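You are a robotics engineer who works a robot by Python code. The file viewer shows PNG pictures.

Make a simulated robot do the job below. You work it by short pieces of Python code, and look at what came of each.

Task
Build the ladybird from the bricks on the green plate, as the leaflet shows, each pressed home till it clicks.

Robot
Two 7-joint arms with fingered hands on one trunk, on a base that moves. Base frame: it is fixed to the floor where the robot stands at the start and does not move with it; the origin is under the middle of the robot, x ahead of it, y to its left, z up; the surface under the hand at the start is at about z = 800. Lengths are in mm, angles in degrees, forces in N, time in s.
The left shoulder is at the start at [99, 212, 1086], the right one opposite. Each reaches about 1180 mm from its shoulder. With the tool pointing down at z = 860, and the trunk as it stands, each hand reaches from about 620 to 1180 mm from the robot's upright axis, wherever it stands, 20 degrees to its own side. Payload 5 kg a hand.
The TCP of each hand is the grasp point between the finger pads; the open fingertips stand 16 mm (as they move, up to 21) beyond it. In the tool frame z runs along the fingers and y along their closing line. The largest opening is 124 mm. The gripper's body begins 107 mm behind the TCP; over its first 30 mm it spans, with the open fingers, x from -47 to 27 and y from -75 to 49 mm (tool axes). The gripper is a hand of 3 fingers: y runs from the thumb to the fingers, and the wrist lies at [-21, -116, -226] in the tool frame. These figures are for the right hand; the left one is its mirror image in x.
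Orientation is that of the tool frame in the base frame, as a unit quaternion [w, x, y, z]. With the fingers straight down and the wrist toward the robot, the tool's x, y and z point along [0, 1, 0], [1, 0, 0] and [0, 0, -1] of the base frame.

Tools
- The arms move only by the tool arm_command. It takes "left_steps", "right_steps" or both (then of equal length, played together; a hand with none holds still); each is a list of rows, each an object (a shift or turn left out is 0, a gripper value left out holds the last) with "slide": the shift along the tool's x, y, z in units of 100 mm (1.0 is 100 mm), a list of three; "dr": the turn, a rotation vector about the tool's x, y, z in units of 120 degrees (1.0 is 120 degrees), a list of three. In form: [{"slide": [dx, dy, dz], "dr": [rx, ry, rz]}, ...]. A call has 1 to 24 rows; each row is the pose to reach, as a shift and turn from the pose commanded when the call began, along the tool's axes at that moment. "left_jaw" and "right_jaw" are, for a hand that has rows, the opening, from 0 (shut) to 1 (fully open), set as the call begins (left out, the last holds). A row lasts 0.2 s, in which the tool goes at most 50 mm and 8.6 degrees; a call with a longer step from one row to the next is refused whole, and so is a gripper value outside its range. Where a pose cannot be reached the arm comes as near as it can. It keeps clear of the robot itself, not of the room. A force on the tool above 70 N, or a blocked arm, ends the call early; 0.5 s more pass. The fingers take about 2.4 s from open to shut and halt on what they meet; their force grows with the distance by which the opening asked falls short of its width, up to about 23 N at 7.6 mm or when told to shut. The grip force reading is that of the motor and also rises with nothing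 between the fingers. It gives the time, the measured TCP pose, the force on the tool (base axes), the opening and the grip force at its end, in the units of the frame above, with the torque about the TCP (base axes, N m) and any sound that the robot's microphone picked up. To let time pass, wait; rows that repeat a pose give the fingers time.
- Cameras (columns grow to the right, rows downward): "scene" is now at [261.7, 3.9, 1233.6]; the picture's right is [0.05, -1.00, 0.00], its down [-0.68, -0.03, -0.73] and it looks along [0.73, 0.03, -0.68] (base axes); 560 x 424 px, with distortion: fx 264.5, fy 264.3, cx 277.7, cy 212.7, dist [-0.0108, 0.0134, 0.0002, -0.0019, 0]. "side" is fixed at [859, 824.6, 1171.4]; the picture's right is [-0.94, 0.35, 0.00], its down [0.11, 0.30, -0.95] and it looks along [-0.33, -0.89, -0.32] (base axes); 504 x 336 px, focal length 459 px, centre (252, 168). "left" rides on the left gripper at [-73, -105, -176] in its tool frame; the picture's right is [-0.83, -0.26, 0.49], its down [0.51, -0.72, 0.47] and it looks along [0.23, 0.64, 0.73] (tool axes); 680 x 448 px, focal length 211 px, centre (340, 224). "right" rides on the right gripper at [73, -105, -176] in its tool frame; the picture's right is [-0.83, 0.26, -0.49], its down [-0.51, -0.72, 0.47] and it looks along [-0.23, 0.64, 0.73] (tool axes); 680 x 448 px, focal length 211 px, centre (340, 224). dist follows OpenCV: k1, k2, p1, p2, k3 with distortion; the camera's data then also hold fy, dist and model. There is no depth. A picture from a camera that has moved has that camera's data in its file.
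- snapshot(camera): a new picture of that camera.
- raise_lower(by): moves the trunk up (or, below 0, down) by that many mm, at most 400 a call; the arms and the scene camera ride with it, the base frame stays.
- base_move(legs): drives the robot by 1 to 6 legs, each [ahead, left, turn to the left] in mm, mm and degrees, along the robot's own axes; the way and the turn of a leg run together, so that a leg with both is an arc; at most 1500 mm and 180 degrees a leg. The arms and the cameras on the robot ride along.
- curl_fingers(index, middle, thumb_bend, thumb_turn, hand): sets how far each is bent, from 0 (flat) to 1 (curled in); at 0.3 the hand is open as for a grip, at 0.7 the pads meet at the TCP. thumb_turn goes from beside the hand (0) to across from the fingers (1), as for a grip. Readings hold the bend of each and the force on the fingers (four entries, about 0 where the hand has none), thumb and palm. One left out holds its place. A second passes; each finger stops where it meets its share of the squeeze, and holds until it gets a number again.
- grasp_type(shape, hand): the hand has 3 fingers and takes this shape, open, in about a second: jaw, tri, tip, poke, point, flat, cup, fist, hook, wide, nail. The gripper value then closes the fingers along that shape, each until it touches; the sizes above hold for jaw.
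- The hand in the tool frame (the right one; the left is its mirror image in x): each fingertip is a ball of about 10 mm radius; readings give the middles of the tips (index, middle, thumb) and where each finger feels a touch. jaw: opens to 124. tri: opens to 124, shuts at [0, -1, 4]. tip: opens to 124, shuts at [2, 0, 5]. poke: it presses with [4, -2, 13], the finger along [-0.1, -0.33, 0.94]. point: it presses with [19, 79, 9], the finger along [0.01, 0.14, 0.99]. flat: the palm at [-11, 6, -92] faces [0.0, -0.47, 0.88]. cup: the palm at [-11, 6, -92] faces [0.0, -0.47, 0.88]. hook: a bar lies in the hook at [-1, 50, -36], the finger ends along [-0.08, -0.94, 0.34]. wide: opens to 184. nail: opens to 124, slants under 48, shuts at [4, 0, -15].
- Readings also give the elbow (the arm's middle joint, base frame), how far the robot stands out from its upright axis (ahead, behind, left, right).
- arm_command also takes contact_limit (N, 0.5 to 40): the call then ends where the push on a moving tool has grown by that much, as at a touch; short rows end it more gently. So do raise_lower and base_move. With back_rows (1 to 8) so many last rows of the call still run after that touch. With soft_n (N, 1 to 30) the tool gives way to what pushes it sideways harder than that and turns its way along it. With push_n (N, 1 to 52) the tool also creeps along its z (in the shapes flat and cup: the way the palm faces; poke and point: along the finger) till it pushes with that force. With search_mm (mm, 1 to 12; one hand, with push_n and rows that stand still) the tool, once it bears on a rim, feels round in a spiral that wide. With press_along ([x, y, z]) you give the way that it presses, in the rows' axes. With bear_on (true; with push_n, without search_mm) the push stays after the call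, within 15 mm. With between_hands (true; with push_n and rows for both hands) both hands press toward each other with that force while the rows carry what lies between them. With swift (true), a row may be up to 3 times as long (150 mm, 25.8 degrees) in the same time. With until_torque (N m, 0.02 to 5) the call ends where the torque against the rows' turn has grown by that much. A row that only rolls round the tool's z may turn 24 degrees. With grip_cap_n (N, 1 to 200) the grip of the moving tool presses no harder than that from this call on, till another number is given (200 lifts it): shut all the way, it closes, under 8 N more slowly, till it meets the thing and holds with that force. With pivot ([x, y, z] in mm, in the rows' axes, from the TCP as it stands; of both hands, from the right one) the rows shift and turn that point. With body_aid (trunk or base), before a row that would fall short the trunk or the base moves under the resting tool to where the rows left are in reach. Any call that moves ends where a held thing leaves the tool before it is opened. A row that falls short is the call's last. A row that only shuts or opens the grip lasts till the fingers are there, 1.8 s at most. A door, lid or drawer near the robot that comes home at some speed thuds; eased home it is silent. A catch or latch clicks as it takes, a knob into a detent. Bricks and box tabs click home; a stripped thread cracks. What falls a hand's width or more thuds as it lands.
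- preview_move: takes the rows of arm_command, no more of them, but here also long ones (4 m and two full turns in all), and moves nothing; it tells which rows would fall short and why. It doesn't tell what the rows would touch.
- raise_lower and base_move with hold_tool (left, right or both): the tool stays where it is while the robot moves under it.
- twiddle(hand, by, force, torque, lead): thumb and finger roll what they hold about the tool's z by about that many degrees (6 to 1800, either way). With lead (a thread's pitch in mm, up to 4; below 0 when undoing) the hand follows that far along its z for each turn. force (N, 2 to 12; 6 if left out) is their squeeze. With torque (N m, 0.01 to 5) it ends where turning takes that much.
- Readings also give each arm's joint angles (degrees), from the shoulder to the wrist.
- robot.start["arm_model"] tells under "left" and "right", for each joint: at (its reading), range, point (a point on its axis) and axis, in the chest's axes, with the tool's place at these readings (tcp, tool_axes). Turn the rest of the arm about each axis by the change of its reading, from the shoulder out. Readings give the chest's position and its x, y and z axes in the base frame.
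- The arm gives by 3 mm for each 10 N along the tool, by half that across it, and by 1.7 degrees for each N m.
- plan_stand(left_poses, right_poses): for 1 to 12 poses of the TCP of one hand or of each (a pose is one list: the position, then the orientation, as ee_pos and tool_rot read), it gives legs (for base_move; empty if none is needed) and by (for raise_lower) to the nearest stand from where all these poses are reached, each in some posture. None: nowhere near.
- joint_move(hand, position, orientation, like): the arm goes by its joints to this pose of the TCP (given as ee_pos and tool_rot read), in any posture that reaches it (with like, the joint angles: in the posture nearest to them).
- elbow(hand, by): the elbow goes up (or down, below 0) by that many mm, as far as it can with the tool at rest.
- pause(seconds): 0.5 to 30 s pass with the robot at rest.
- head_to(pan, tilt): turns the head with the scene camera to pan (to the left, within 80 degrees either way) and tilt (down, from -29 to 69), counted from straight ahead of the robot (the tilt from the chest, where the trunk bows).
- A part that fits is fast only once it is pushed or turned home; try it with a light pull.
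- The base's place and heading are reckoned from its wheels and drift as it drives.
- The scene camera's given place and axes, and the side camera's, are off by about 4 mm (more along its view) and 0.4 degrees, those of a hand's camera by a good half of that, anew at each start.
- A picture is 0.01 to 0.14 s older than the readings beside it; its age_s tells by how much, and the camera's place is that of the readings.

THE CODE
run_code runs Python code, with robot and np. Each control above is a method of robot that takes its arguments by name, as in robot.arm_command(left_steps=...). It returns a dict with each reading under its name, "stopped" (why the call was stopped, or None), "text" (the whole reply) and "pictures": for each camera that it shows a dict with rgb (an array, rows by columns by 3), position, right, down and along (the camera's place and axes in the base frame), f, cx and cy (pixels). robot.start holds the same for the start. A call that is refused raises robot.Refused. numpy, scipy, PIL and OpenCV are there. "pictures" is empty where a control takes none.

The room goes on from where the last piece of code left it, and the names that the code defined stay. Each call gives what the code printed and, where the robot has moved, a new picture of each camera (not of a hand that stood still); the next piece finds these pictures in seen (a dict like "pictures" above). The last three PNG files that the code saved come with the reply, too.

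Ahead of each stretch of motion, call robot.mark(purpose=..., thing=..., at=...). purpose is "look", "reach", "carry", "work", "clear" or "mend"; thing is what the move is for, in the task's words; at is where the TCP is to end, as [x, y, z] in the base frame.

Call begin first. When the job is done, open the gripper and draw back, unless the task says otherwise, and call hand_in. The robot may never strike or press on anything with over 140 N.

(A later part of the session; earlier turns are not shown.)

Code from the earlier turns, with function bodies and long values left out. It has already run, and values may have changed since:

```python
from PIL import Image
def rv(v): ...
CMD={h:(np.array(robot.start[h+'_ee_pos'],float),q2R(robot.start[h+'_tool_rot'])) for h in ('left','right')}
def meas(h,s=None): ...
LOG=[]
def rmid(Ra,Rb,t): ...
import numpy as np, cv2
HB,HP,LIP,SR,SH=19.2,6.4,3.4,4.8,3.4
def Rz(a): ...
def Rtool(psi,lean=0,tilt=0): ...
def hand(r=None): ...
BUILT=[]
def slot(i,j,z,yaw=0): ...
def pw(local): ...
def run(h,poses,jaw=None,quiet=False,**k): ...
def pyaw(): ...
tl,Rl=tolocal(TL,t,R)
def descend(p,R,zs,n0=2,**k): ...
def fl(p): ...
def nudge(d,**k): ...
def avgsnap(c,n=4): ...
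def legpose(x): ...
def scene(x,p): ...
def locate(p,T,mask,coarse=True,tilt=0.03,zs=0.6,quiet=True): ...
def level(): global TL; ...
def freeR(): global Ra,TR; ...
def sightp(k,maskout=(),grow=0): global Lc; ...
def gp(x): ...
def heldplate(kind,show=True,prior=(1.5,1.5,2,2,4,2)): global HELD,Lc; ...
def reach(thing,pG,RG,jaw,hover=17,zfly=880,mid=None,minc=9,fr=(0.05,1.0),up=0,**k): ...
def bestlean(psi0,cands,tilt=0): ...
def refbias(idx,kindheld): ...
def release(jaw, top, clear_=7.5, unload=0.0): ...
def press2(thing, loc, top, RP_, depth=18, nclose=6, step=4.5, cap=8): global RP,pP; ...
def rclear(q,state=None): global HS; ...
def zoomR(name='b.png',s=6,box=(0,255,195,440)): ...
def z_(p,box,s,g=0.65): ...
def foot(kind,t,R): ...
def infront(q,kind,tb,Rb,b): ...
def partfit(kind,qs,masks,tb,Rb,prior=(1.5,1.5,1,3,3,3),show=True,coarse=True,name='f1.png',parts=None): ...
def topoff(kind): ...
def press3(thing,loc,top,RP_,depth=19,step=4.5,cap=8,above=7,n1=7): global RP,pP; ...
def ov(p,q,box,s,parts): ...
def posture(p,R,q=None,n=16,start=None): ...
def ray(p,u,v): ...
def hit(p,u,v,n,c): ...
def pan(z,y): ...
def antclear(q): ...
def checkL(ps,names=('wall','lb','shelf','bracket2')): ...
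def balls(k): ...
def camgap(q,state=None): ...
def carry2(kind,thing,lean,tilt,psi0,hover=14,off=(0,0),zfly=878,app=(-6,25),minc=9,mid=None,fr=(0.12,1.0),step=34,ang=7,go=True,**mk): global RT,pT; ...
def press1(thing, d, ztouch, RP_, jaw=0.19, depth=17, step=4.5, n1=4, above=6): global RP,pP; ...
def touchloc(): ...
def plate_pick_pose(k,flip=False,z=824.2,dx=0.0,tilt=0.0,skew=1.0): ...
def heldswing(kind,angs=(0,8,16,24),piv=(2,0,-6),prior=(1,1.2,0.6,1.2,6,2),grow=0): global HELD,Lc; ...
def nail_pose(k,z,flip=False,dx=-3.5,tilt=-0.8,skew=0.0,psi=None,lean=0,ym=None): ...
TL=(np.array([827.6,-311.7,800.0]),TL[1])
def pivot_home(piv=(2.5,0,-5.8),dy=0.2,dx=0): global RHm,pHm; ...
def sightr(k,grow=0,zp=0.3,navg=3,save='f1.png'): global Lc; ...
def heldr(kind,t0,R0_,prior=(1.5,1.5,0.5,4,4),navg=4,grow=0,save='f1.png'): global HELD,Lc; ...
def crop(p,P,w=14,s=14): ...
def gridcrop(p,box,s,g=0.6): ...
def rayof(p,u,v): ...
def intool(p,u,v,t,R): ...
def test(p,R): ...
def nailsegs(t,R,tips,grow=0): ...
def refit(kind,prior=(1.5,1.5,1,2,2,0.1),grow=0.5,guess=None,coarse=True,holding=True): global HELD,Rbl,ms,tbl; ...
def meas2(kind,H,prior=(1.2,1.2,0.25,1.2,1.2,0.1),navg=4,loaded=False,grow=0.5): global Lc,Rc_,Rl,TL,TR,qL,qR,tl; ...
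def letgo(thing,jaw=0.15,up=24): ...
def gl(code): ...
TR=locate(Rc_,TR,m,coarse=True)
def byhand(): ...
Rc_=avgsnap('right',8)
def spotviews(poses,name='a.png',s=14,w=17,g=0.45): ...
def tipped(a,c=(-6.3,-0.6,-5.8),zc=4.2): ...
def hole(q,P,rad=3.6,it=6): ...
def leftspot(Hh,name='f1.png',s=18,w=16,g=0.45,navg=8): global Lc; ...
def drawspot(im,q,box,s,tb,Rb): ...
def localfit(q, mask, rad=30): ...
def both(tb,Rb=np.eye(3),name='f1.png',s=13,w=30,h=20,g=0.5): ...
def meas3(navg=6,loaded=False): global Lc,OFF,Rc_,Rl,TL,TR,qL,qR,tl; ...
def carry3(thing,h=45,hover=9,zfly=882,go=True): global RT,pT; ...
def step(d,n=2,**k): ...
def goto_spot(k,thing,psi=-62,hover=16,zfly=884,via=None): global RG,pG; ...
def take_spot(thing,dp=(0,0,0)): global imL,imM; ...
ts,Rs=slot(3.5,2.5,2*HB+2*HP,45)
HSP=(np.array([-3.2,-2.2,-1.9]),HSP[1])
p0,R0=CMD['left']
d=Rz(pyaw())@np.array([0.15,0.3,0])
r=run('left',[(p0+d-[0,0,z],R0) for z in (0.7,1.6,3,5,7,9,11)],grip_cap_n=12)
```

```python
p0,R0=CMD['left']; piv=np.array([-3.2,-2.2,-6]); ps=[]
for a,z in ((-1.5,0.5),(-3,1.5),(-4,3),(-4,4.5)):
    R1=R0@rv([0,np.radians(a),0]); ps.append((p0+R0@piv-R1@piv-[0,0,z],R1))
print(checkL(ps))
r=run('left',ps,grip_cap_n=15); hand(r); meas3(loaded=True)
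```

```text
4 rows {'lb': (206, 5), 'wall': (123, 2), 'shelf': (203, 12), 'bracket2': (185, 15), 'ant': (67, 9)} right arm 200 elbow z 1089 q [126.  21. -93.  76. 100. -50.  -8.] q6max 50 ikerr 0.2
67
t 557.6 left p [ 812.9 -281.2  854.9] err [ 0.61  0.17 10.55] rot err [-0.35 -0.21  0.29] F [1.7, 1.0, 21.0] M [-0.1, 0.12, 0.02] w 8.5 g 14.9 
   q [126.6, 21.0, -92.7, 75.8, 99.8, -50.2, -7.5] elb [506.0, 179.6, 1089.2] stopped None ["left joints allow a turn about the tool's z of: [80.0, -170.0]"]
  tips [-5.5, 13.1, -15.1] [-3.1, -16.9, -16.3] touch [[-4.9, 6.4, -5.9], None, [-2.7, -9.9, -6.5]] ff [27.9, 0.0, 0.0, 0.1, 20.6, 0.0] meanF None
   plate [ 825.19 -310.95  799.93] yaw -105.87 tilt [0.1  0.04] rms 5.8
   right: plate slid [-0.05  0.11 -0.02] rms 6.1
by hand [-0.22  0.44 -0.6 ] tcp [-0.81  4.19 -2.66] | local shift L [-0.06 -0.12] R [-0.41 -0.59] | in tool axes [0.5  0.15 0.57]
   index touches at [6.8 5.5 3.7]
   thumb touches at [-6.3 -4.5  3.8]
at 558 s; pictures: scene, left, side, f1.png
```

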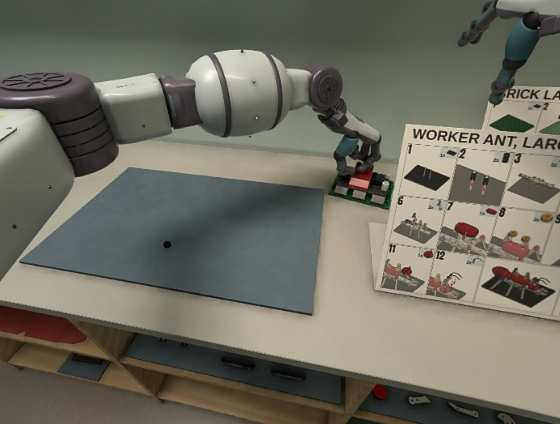

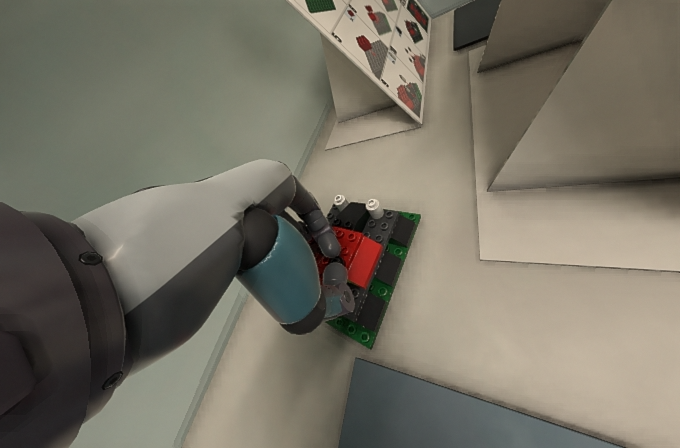

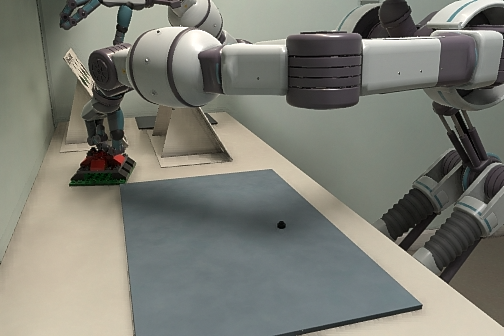

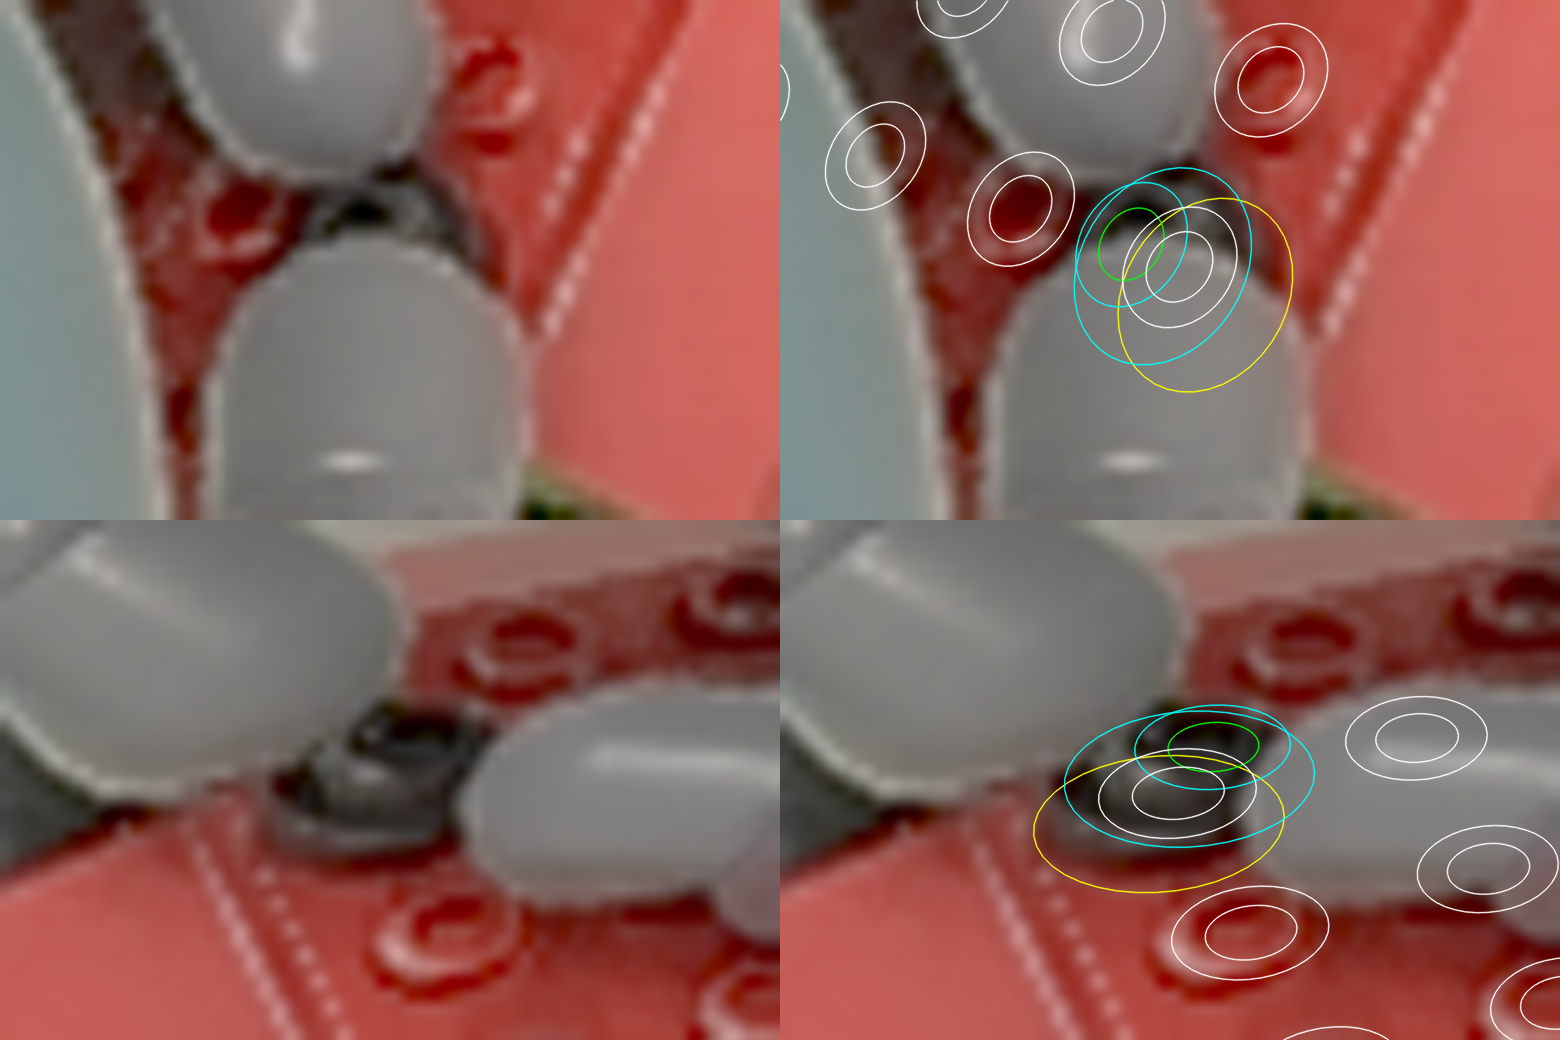

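```python
print([(round(r_['t'],1),r_.get('heard')) for r_ in LOG[-5:]])
p0,R0=CMD['left']; pm=meas('left')[0]; RP=Rtool(pyaw()+45,0,-0.8)
r=run('left',[(np.r_[p0[:2],pm[2]-4],R0),(np.r_[p0[:2],pm[2]+0.5],R0),(np.r_[p0[:2],pm[2]+1.4],R0)]); hand(r)
p0,R0=CMD['left']
r=run('left',[(p0,R0),(p0+[0,0,2],R0),(p0+[0,0,7],rmid(R0,RP,0.5)),(p0+[0,0,13],RP)],jaw=0.12); hand(r)
HSPk=HSP; meas3(); both(ts+[0,0,0])
```

```text
[(553.5, None), (554.3, None), (555.0, None), (556.6, None), (557.6, None)]
t 558.3 left p [ 811.6 -281.8  855.6] err [-0.69 -0.43 -0.7 ] rot err [-0.07  0.1   0.28] F [0.6, 0.2, 2.7] M [-0.03, -0.04, 0.01] w 6.3 g 14.8 
   q [126.7, 21.1, -92.5, 76.1, 99.6, -50.7, -7.2] elb [506.8, 180.4, 1093.7] stopped None ["left joints allow a turn about the tool's z of: [80.0, -170.0]"]
  tips [-5.8, 12.6, -13.5] [-3.0, -15.6, -16.1] touch [[-4.9, 7.2, -6.6], None, [-3.0, -10.2, -6.5]] ff [18.4, 0.1, 0.1, 0.1, 13.1, 0.0] meanF None
t 560.4 left p [ 810.6 -283.1  869.4] err [-1.69 -1.73  0.1 ] rot err [ 0.15 -0.23  0.19] F [-0.5, 0.4, -0.2] M [-0.03, 0.02, -0.02] w 15.0 g 0.0 
   q [128.7, 21.2, -93.8, 78.6, 95.5, -50.1, -4.2] elb [504.2, 181.7, 1109.1] stopped None ["left joints allow a turn about the tool's z of: [90.0, -180.0]"]
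  tips [-4.9, 17.9, -14.1] [-3.7, -19.3, -15.7] touch None ff [0.1, 0.0, 0.1, 0.1, 0.1, 0.0] meanF None
   plate [ 823.47 -311.47  800.69] yaw -105.80 tilt [0.09 0.01] rms 5.9
   right: plate slid [ 0.57 -0.99 -0.02] rms 6.1
by hand [ 0.3   0.48 12.85] tcp [-0.4   4.32 10.99] | local shift L [-0.03 -0.04] R [-0.1 -0.4] | in tool axes [  0.18   0.73 -12.84]
at 560 s; pictures: scene, left, side, f1.png
```

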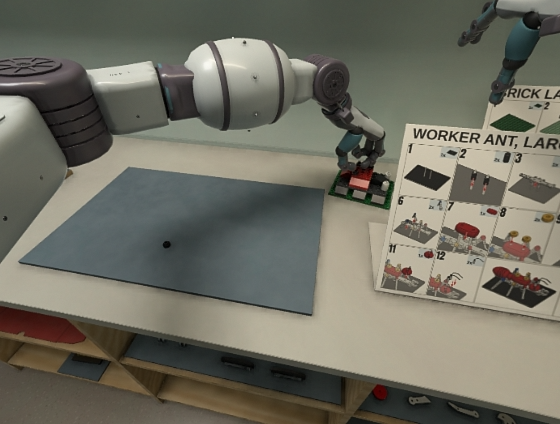

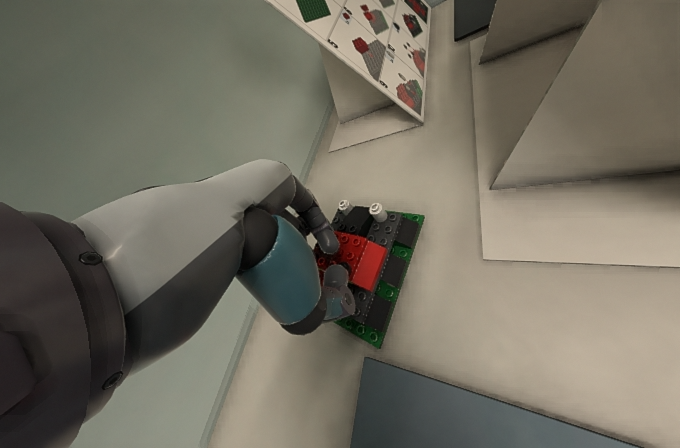

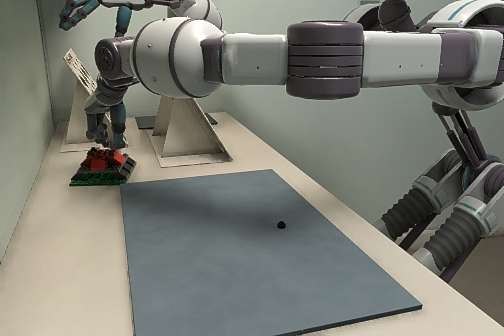

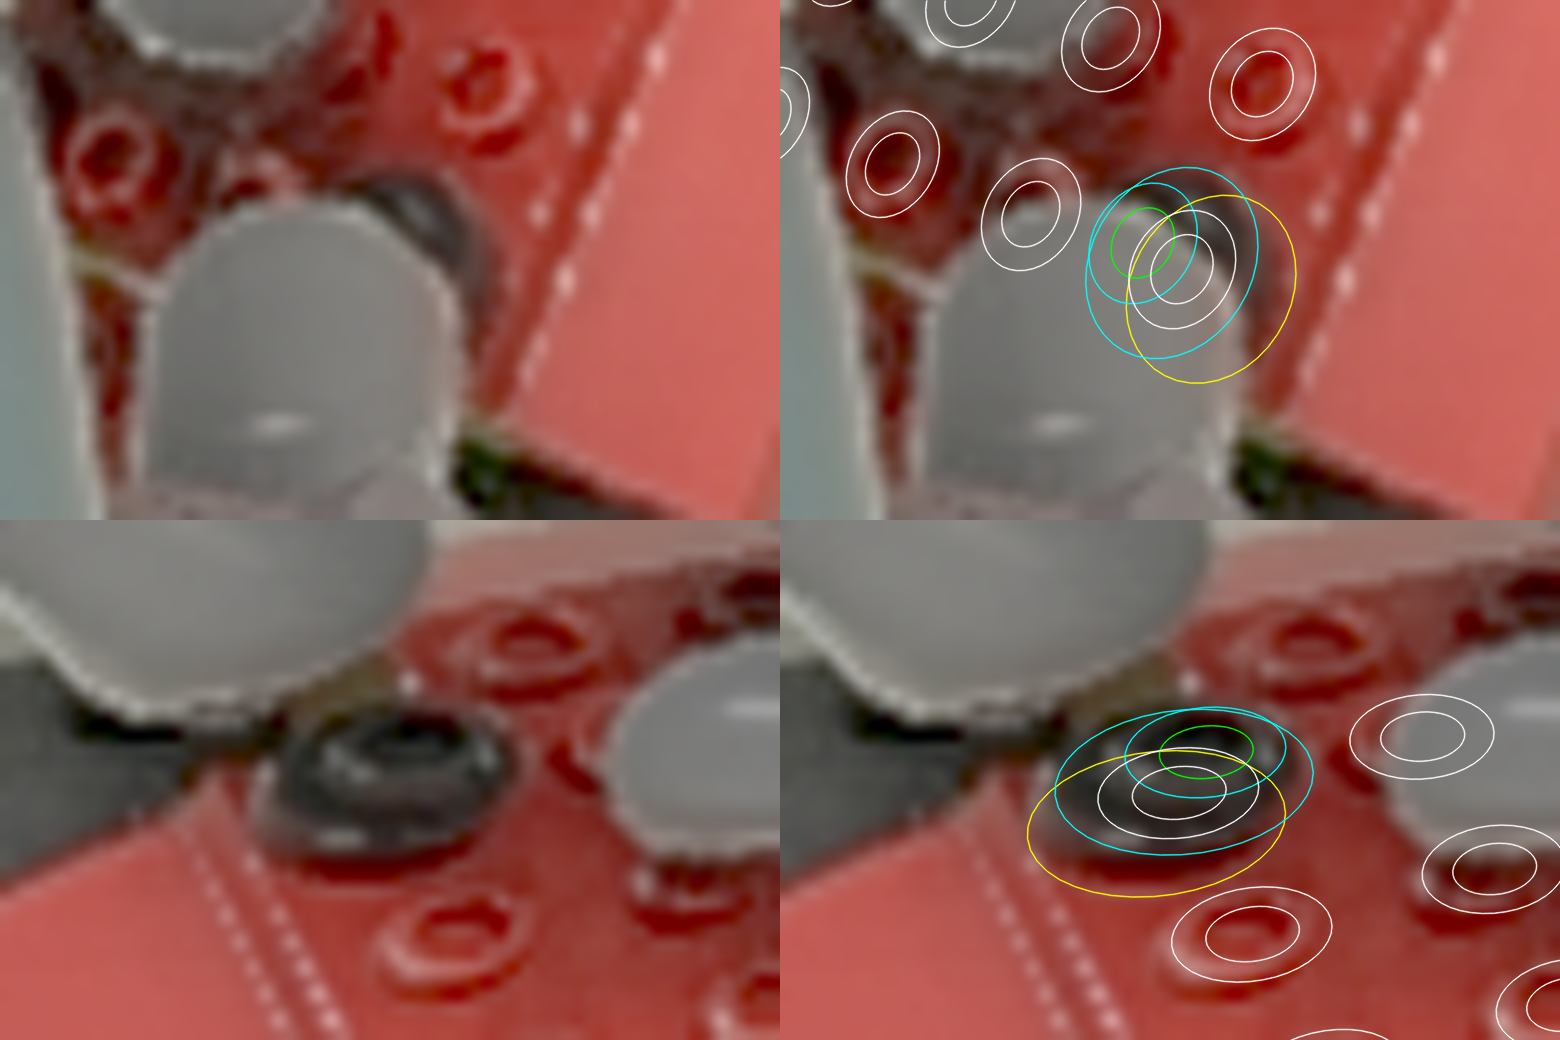

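```python
p0,R0=CMD['left']; p1=p0+Rz(pyaw())@np.array([-2.5,0.6,0])
r=run('left',[(0.5*(p0+p1),R0),(p1,R0),(p1,R0),(p1-[0,0,1],R0)],jaw=0,grip_cap_n=14); hand(r)
r=run('left',[(p1-[0,0,z],R0) for z in (2.5,4.5,7,9.5,12,13.5)]); hand(r); meas3(loaded=True); both(ts)
```

```text
t 561.7 left p [ 812.6 -280.1  868.1] err [-0.95 -0.97 -0.2 ] rot err [ 0.12 -0.12  0.19] F [0.0, 0.0, -0.2] M [0.02, 0.01, 0.02] w 0.2 g 14.0 
   q [128.6, 21.4, -93.7, 78.4, 95.6, -50.2, -4.6] elb [502.6, 184.5, 1106.9] stopped None ["left joints allow a turn about the tool's z of: [90.0, -180.0]"]
  tips [-6.5, 5.4, -14.6] [-3.0, -10.0, -16.6] touch None ff [0.0, 0.1, 0.1, 0.0, 0.1, 0.0] meanF None
t 563.2 left p [ 812.1 -280.7  860.7] err [-1.45 -1.57  4.9 ] rot err [ 0.01 -0.14  0.19] F [2.3, -1.3, 11.4] M [-0.03, 0.08, 0.0] w 0.2 g 13.9 
   q [128.5, 21.4, -94.3, 78.4, 95.7, -49.2, -4.7] elb [504.7, 185.6, 1106.9] stopped None ["left joints allow a turn about the tool's z of: [90.0, -180.0]", 'heard: click']
  tips [-9.1, 5.2, -15.6] [-3.1, -9.2, -18.4] touch None ff [0.0, 0.0, 0.0, 0.0, 0.1, 0.0] meanF None
   plate [ 823.41 -311.66  799.17] yaw -105.86 tilt [0.1  0.02] rms 5.9
   right: plate slid [ 0.84 -1.15 -0.  ] rms 6.0
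by hand [-1.73  1.17  5.54] tcp [-2.43  5.01  3.69] | local shift L [ 0.03 -0.14] R [-0.13 -0.48] | in tool axes [ 2.07 -0.3  -5.54]
at 563 s; pictures: scene, left, side, f1.png
```

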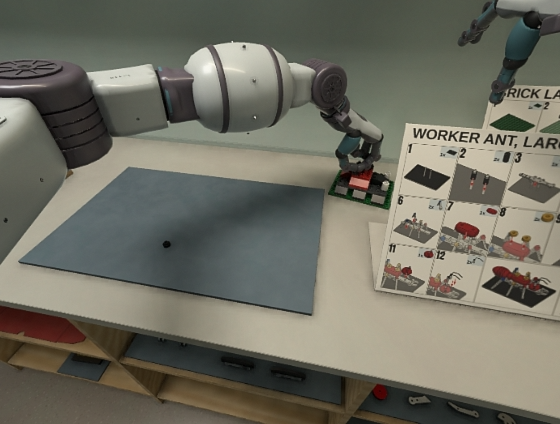

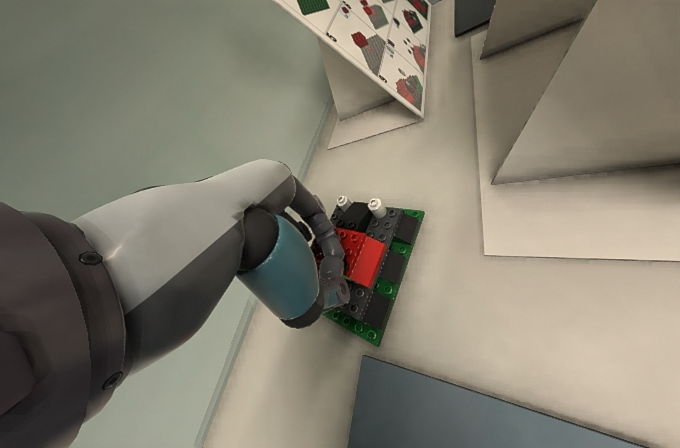

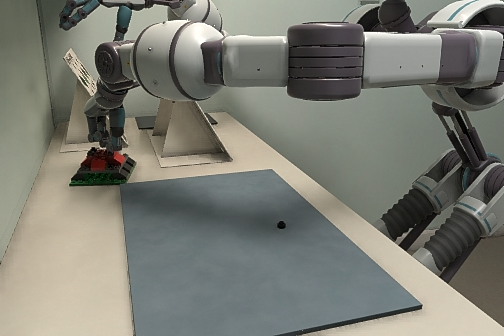

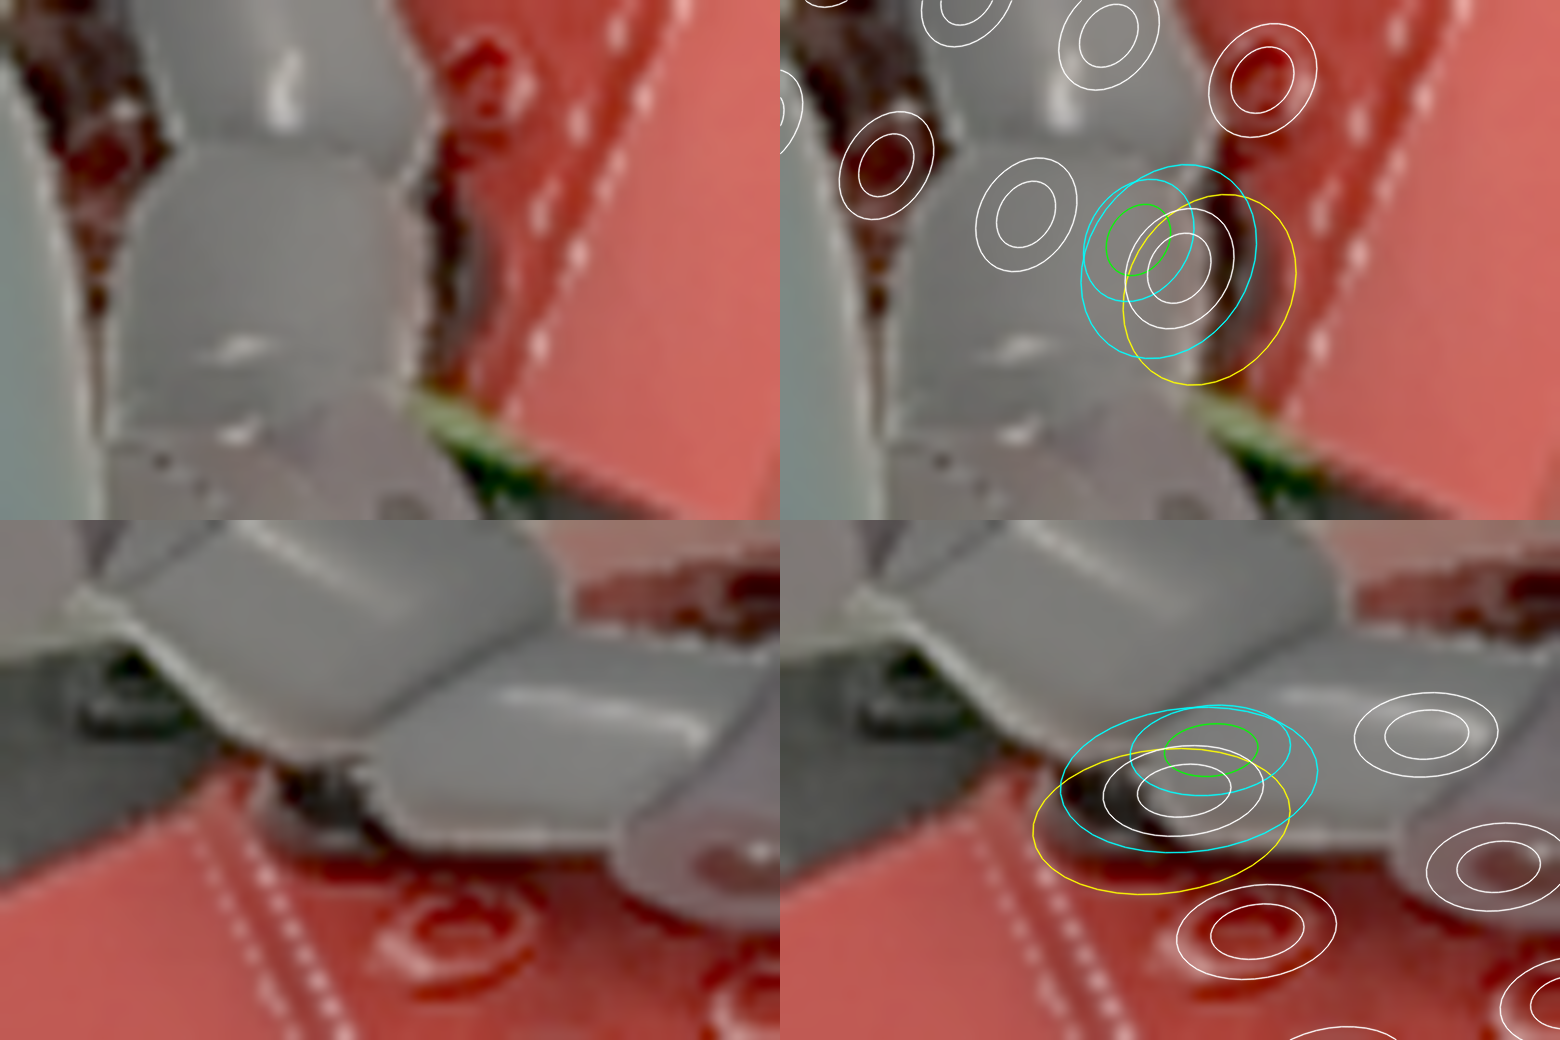

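```python
BUILT.append(('spot',ts.copy(),Rs.copy()))
p0,R0=CMD['left']; robot.mark(purpose='clear',thing='black round spot (third)',at=fl(np.r_[p0[:2],878]))
r=run('left',[(np.r_[p0[:2],z],R0) for z in (865,878)])
if not r['stopped']: r=goto_spot('spot4','black round spot (fourth)',via=(750,-165),hover=18,zfly=886)
```

```text
t 564.0 left p [ 814.3 -279.8  876.5] err [ 0.75 -0.67 -1.5 ] rot err [ 0.23 -0.09  0.19] F [0.4, -0.2, -0.8] M [-0.08, 0.03, 0.0] w 0.2 g 14.2 
   q [129.7, 21.3, -94.3, 78.2, 96.8, -50.3, -4.9] elb [502.4, 182.1, 1115.4] stopped None ["left joints allow a turn about the tool's z of: [90.0, -180.0]"]
17 rows {'lb': (215, 5), 'wall': (130, 2), 'shelf': (179, 12), 'bracket2': (176, 10), 'ant': (64, 9)} right arm 189 elbow z 1086 q [127.  81. -96. 122. 103. -50. -27.] q6max 51 ikerr 0.3
t 567.8 left p [547.4 132.3 821.6] err [-1.1  -0.78 -1.4 ] rot err [-0.02 -0.04  0.13] F [0.1, 0.9, 0.0] M [0.02, 0.03, 0.02] w 30.6 g 0.1 
   q [124.7, 81.1, -94.5, 122.2, 103.0, -50.3, -26.8] elb [157.6, 513.1, 1083.6] stopped None ["left joints allow a turn about the tool's z of: [170.0, -160.0]"]
  tips [-3.5, 25.1, -15.5] [-3.2, -26.0, -16.9] touch None ff [0.0, 0.1, 0.1, 0.1, 0.0, 0.0] meanF None
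spot4 [546.24 130.06 806.82] +- [0.19 0.15 0.27] was [545.5 131.9] rms 4.8 tool-cmd [-0.87 -0.76 -1.24] in tool [-2.29  1.09 14.97]
at 568 s; pictures: scene, left, side, f1.png
```

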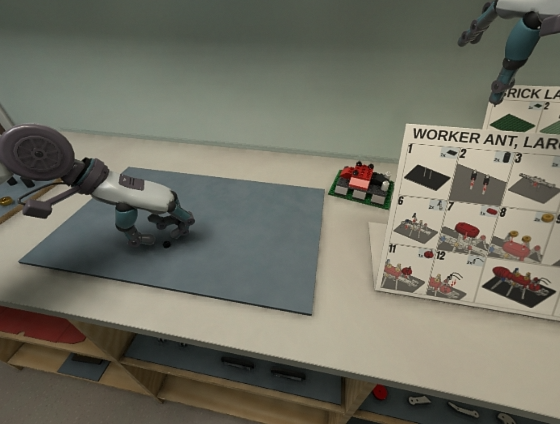

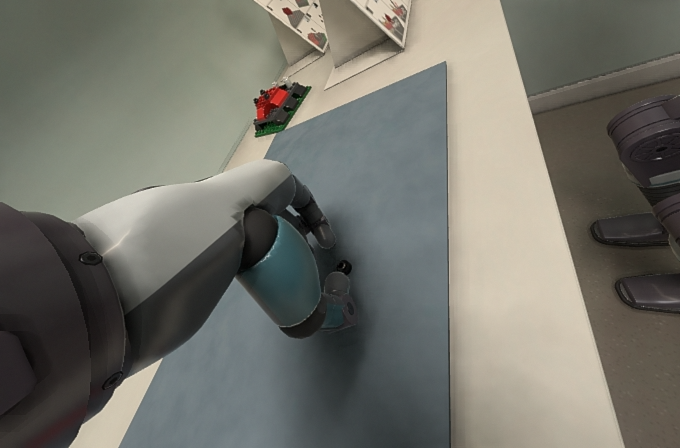

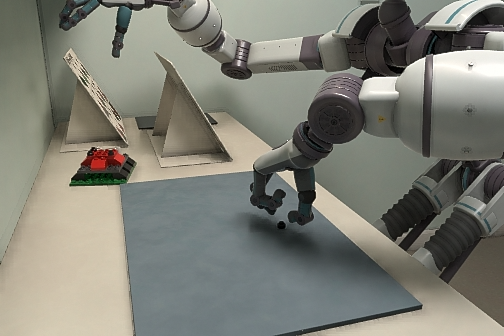

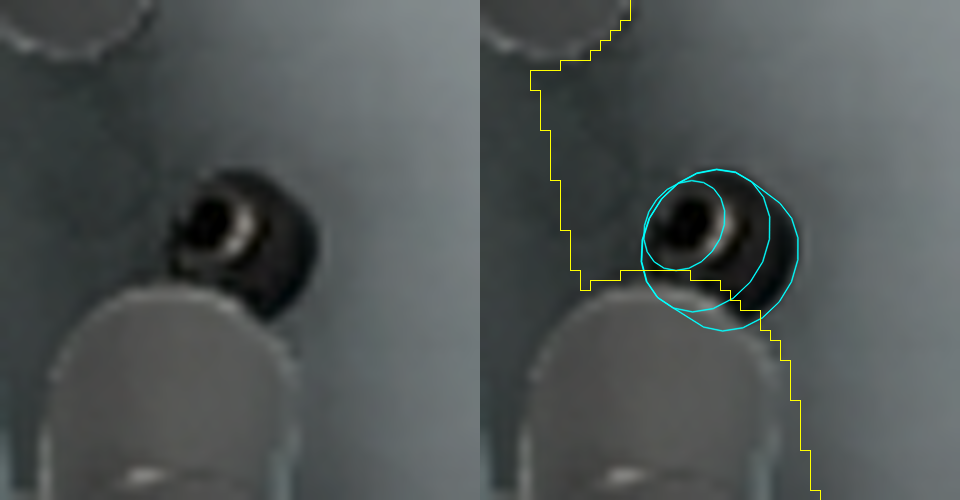

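```python
import inspect
pG,RG=nail_pose('spot4',805.2,psi=-62,dx=-2.9,ym=-0.3); print(pG, CMD['left'][0])
r=descend(pG-np.array([-0.4,-0.7,-0.6]),RG,[13,7.5,3.2,0.8,0],jaw=0.15); imO=leftspot((-3,0,-2.2),name='a.png')
```

```text
[548.97 131.1  805.2 ] [548.5  133.08 823.  ]
t 569.1 left p [548.6 130.1 804.7] err [-0.77 -1.7  -1.1 ] rot err [0.07 0.1  0.13] F [1.2, 0.7, 0.1] M [-0.02, 0.02, -0.05] w 18.7 g 0.1 
   q [123.2, 80.6, -94.9, 121.9, 101.8, -48.8, -26.9] elb [159.3, 510.2, 1079.7] stopped None ["left joints allow a turn about the tool's z of: [170.0, -160.0]"]
  tips [-4.7, 18.5, -14.1] [-2.9, -19.9, -15.8] touch None ff [0.0, 0.1, 0.1, 0.1, 0.1, 0.1] meanF None
  above target [-0.77 -1.7  -1.1 ]
hole px [332.12 261.78] in tool at z -13.0 : [ -2.12  -1.05 -13.  ]
at 569 s; pictures: scene, left, side, a.png
```

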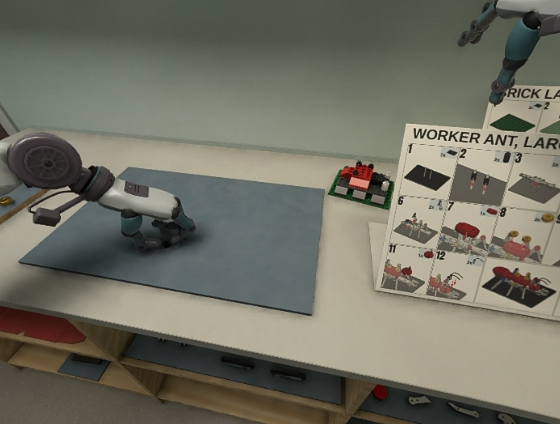

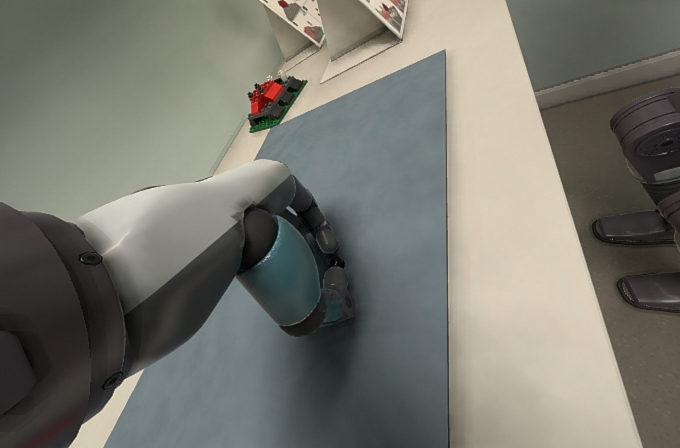

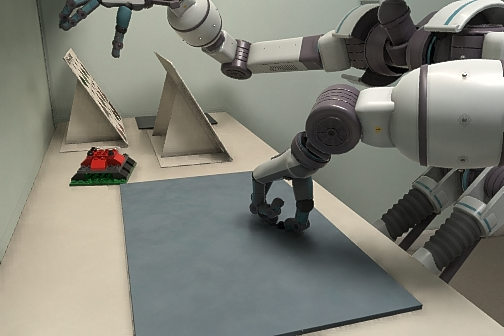

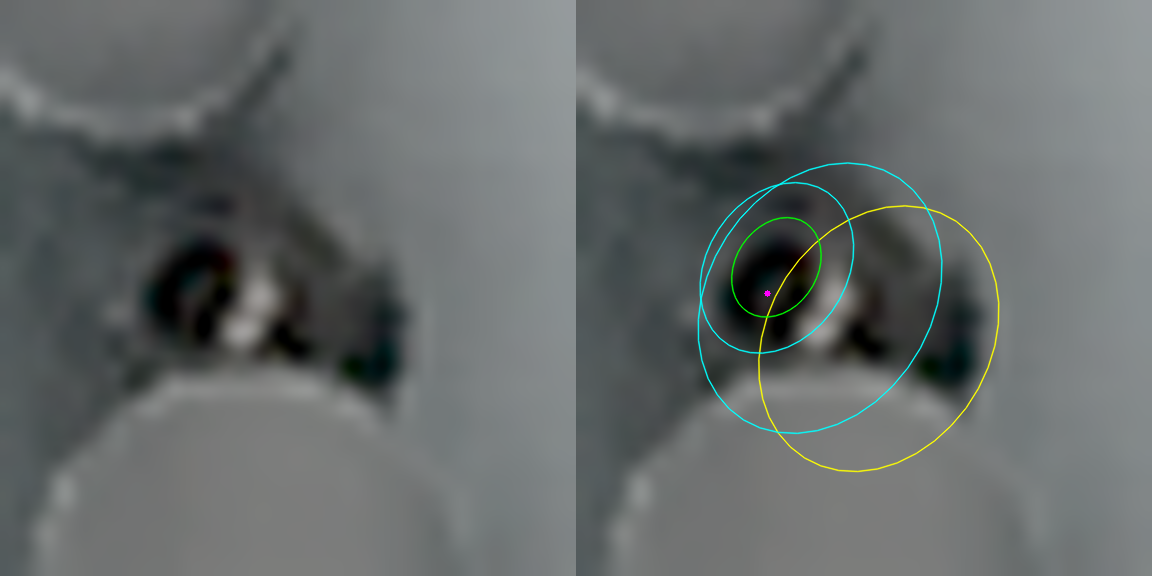

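```python
ts,Rs=slot(5.5,2.5,2*HB+2*HP,45); print(ts)
r=take_spot('black round spot (fourth)',dp=(0.7,0,-0.1))
```

```text
[  8.  -24.   57.6]
t 570.6 left p [549.2 132.2 805.5] err [-0.79  0.07 -0.4 ] rot err [0.07 0.1  0.13] F [-0.6, 0.3, 1.6] M [-0.03, -0.01, -0.02] w 7.8 g 3.0 
   q [123.2, 80.6, -94.8, 121.8, 101.9, -48.9, -27.0] elb [159.3, 510.2, 1079.7] stopped None ["left joints allow a turn about the tool's z of: [170.0, -160.0]"]
  tips [-6.1, 13.7, -14.0] [-2.7, -16.4, -16.3] touch [[-2.4, 6.8, -6.7], None, [-2.3, -8.7, -6.1]] ff [3.7, 0.0, 0.1, 0.0, 3.4, 0.0] meanF [0.36, 0.37, 1.65]
hole px [332.74 259.03] in tool at z -13.200000000000001 : [ -3.62   1.2  -13.2 ]
t 572.2 left p [548.6 131.4 819.4] err [-1.39 -0.73 -1.5 ] rot err [ 0.09 -0.01  0.13] F [-0.1, -0.3, -0.3] M [0.01, 0.0, 0.0] w 7.6 g 2.8 
   q [123.8, 80.8, -93.7, 122.0, 102.6, -50.3, -26.5] elb [159.2, 512.2, 1080.8] stopped None ["left joints allow a turn about the tool's z of: [170.0, -160.0]"]
  tips [-5.2, 14.1, -14.2] [-2.7, -16.4, -16.3] touch [[-3.6, 6.1, -6.7], None, [-1.4, -7.6, -5.4]] ff [2.9, 0.0, 0.0, 0.1, 2.8, 0.0] meanF None
hole px [333.33 258.78] in tool at z -13.200000000000001 : [ -4.28   1.11 -13.2 ]
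at 572 s; pictures: scene, left, side, b.png, f1.png
```

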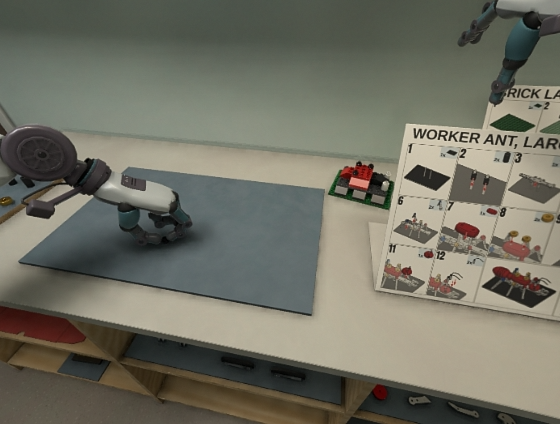

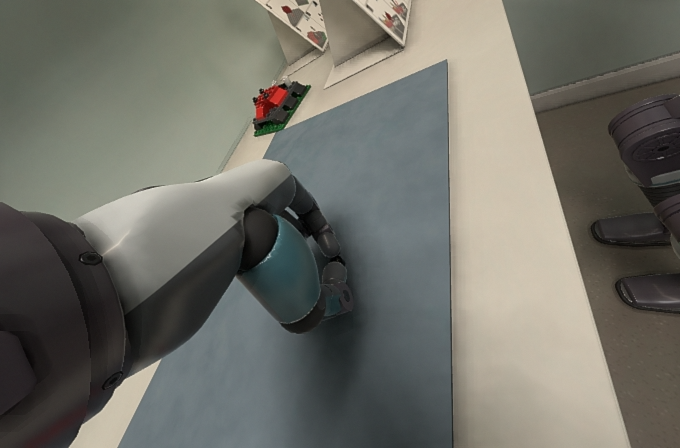

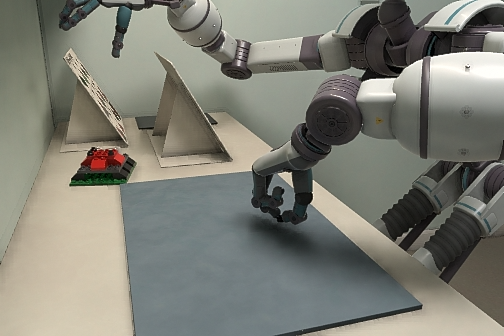

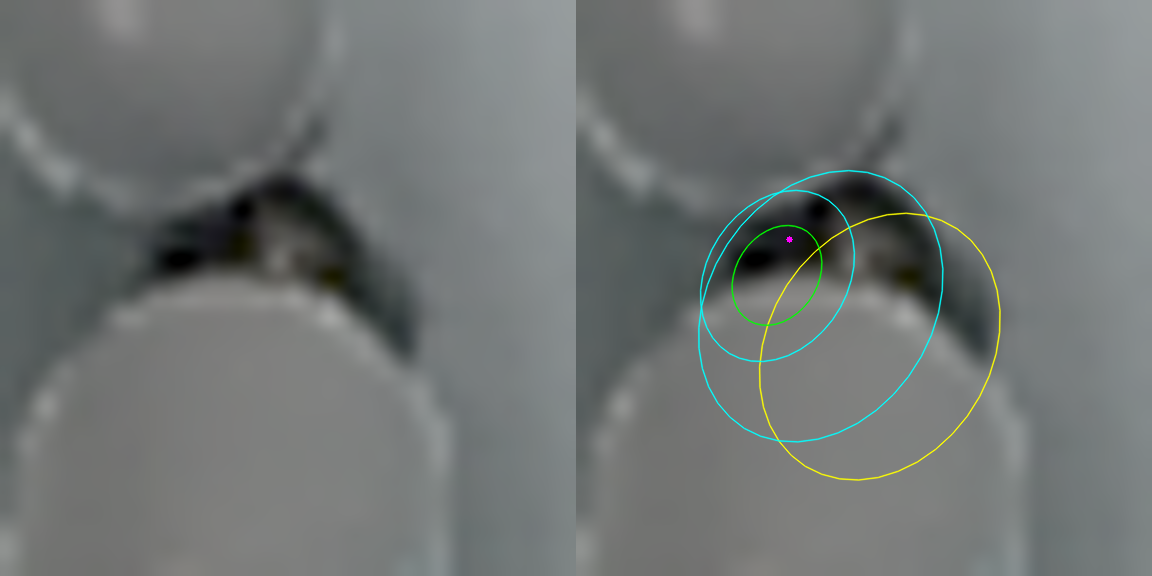

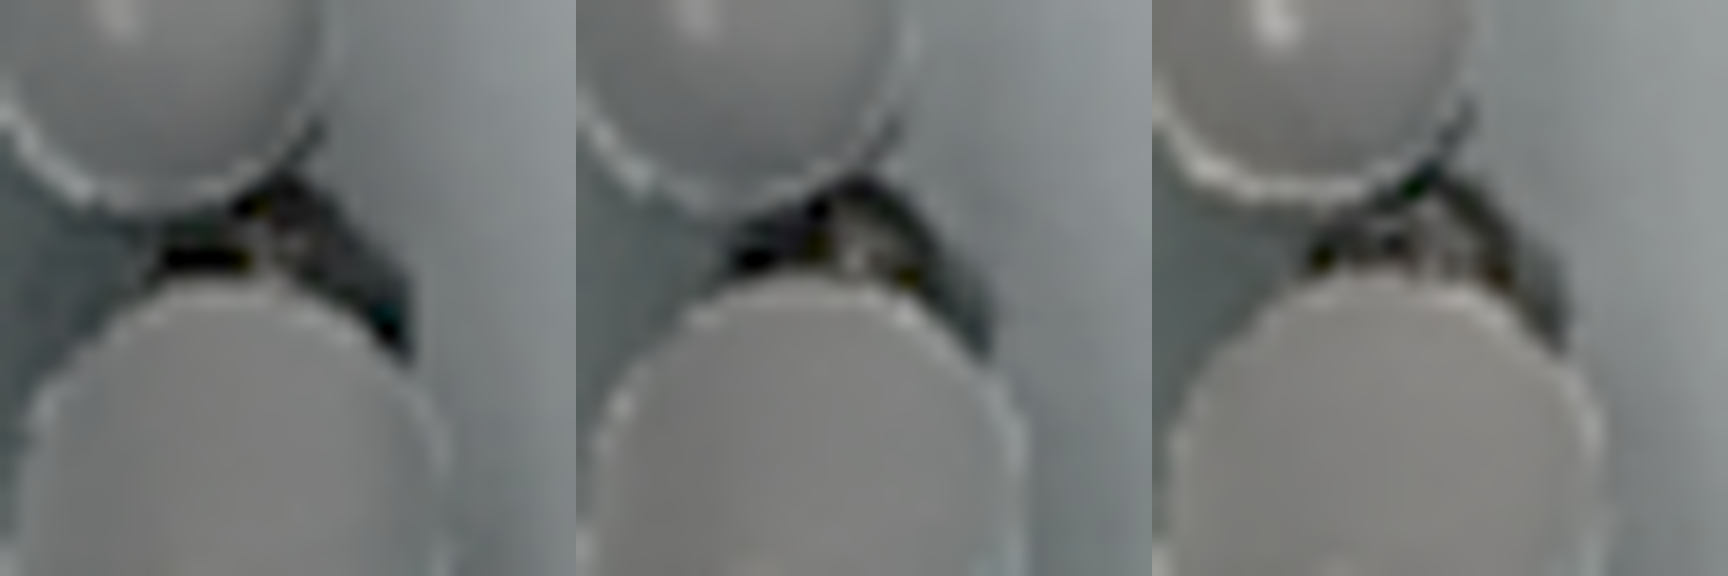

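```python
HSP=(np.array([-3.2,-1.25,-2.05]),HSP[1]); HELD=HSP
r=carry3('black round spot (fourth)',hover=10,zfly=886,go=False)
print([ (b[0],pw(b[1]).round(0)) for b in BUILT if b[0] in('spot','eye')])
c=avgsnap('side',6); t,R=meas('left')
```

```text
19 rows {'lb': (174, 5), 'wall': (135, 2), 'shelf': (183, 14), 'bracket2': (191, 10), 'ant': (28, 9)} right arm 164 elbow z 1084 q [128.  19. -93.  79.  93. -50.  -1.] q6max 53 ikerr 0.2
target [ 801.56 -312.36  854.74] rows [array([ 745., -181.,  886.]), array([ 761., -210.,  887.]), array([ 775., -240.,  887.]), array([ 786., -271.,  886.]), array([ 795., -295.,  881.]), array([ 799., -307.,  871.]), array([ 802., -312.,  865.])]
NOT RUN
[('eye', array([ 785., -359.,  831.])), ('eye', array([ 831., -372.,  831.])), ('spot', array([ 853., -295.,  857.])), ('spot', array([ 844., -326.,  857.])), ('spot', array([ 807., -282.,  857.]))]
at 572 s; pictures: none, as the robot has not moved
```

```python
r=carry3('black round spot (fourth)',hover=10,zfly=886)
```

```text
19 rows {'lb': (174, 5), 'wall': (135, 2), 'shelf': (183, 14), 'bracket2': (191, 10), 'ant': (28, 9)} right arm 164 elbow z 1084 q [128.  19. -93.  79.  93. -50.  -1.] q6max 53 ikerr 0.2
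target [ 801.56 -312.36  854.74] rows [array([ 745., -181.,  886.]), array([ 761., -210.,  887.]), array([ 775., -240.,  887.]), array([ 786., -271.,  886.]), array([ 795., -295.,  881.]), array([ 799., -307.,  871.]), array([ 802., -312.,  865.])]
t 576.4 left p [ 800.7 -312.5  865.4] err [-0.86 -0.14  0.66] rot err [ 0.34 -0.06 -0.17] F [1.5, 0.0, -0.4] M [0.0, 0.0, 0.01] w 7.5 g 3.2 
   q [129.0, 18.8, -94.7, 78.7, 94.1, -49.4, -1.4] elb [508.2, 169.2, 1110.2] stopped None ["left joints allow a turn about the tool's z of: [90.0, -180.0]"]
  tips [-6.3, 13.2, -14.9] [-2.7, -16.4, -16.3] touch [[-1.1, 7.1, -5.1], None, [-2.4, -8.1, -5.6]] ff [2.9, 0.0, 0.1, 0.0, 3.1, 0.0] meanF None
   plate [ 824.26 -311.07  800.54] yaw -105.87 tilt [0.13 0.11] rms 5.7
   right: plate slid [-2.33 -0.3   0.05] rms 5.9
Traceback (most recent call last):
  File "code375", line 40, in carry3
    if not r['stopped']: meas3()
                         ~~~~~^^
  File "code375", line 28, in meas3
    xl=localfit(qL,handmaskL(pL,t,R,tips)*sil(qL,'spot',*g,3)); xr=localfit(qR,capsule_mask(qR,nailsegs(tl,Rl,tips,2))*sil(qR,'spot',*g,3))
  File "code375", line 10, in localfit
    x,e,s_=fit([(q,m)],lambda x,p:asm(p,(np.r_[x[:2],0],np.eye(3)),BUILT),np.zeros(2),[.3,.3],it=8,ss=4,margin=6,roi=True)
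           ~~~^^^^^^^^^^^^^^^^^^^^^^^^^^^^^^^^^^^^^^^^^^^^^^^^^^^^^^^^^^^^^^^^^^^^^^^^^^^^^^^^^^^^^^^^^^^^^^^^^^^^^^^^^^^^
  File "code56", line 37, in fit
    J=np.vstack(JJ); r=np.concatenate(rr); H=J.T@J; g=J.T@r; s2=(r**2).mean()*12
ValueError: need at least one array to concatenate
at 576 s; pictures: scene, left, side
```

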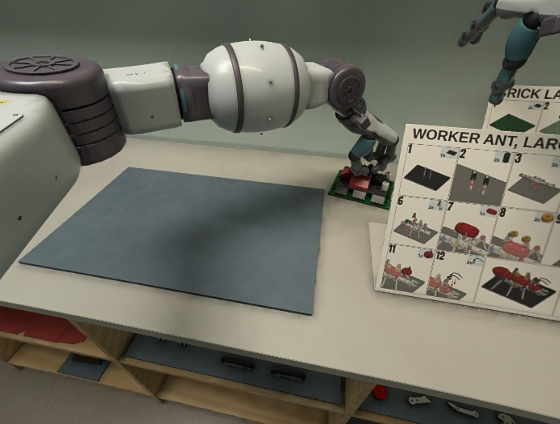

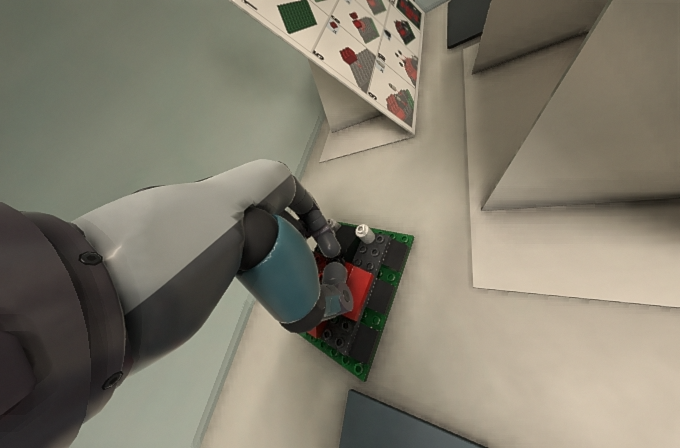

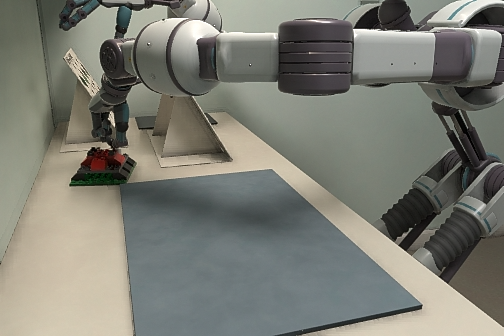

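```python
g=(tl+Rl@HSP[0],Rl@HSP[1]); OFF=g[0]-ts; print('by hand',OFF,(Rl.T@OFF).round(2)); both(*g); touchloc()
Image.fromarray(Rc_['rgb'].astype(np.uint8)).save('a.png')
print(TL[0],TR[0])
```

```text
by hand [ 1.05 -1.    8.69] [-1.38  0.12 -8.7 ]
   index touches at [ 5.5  6.3 11.8]
   thumb touches at [-4.4 -5.3 12.2]
[ 824.26 -311.07  800.54] [ 824.61 -314.73  800.39]
at 576 s; pictures: f1.png, a.png
```

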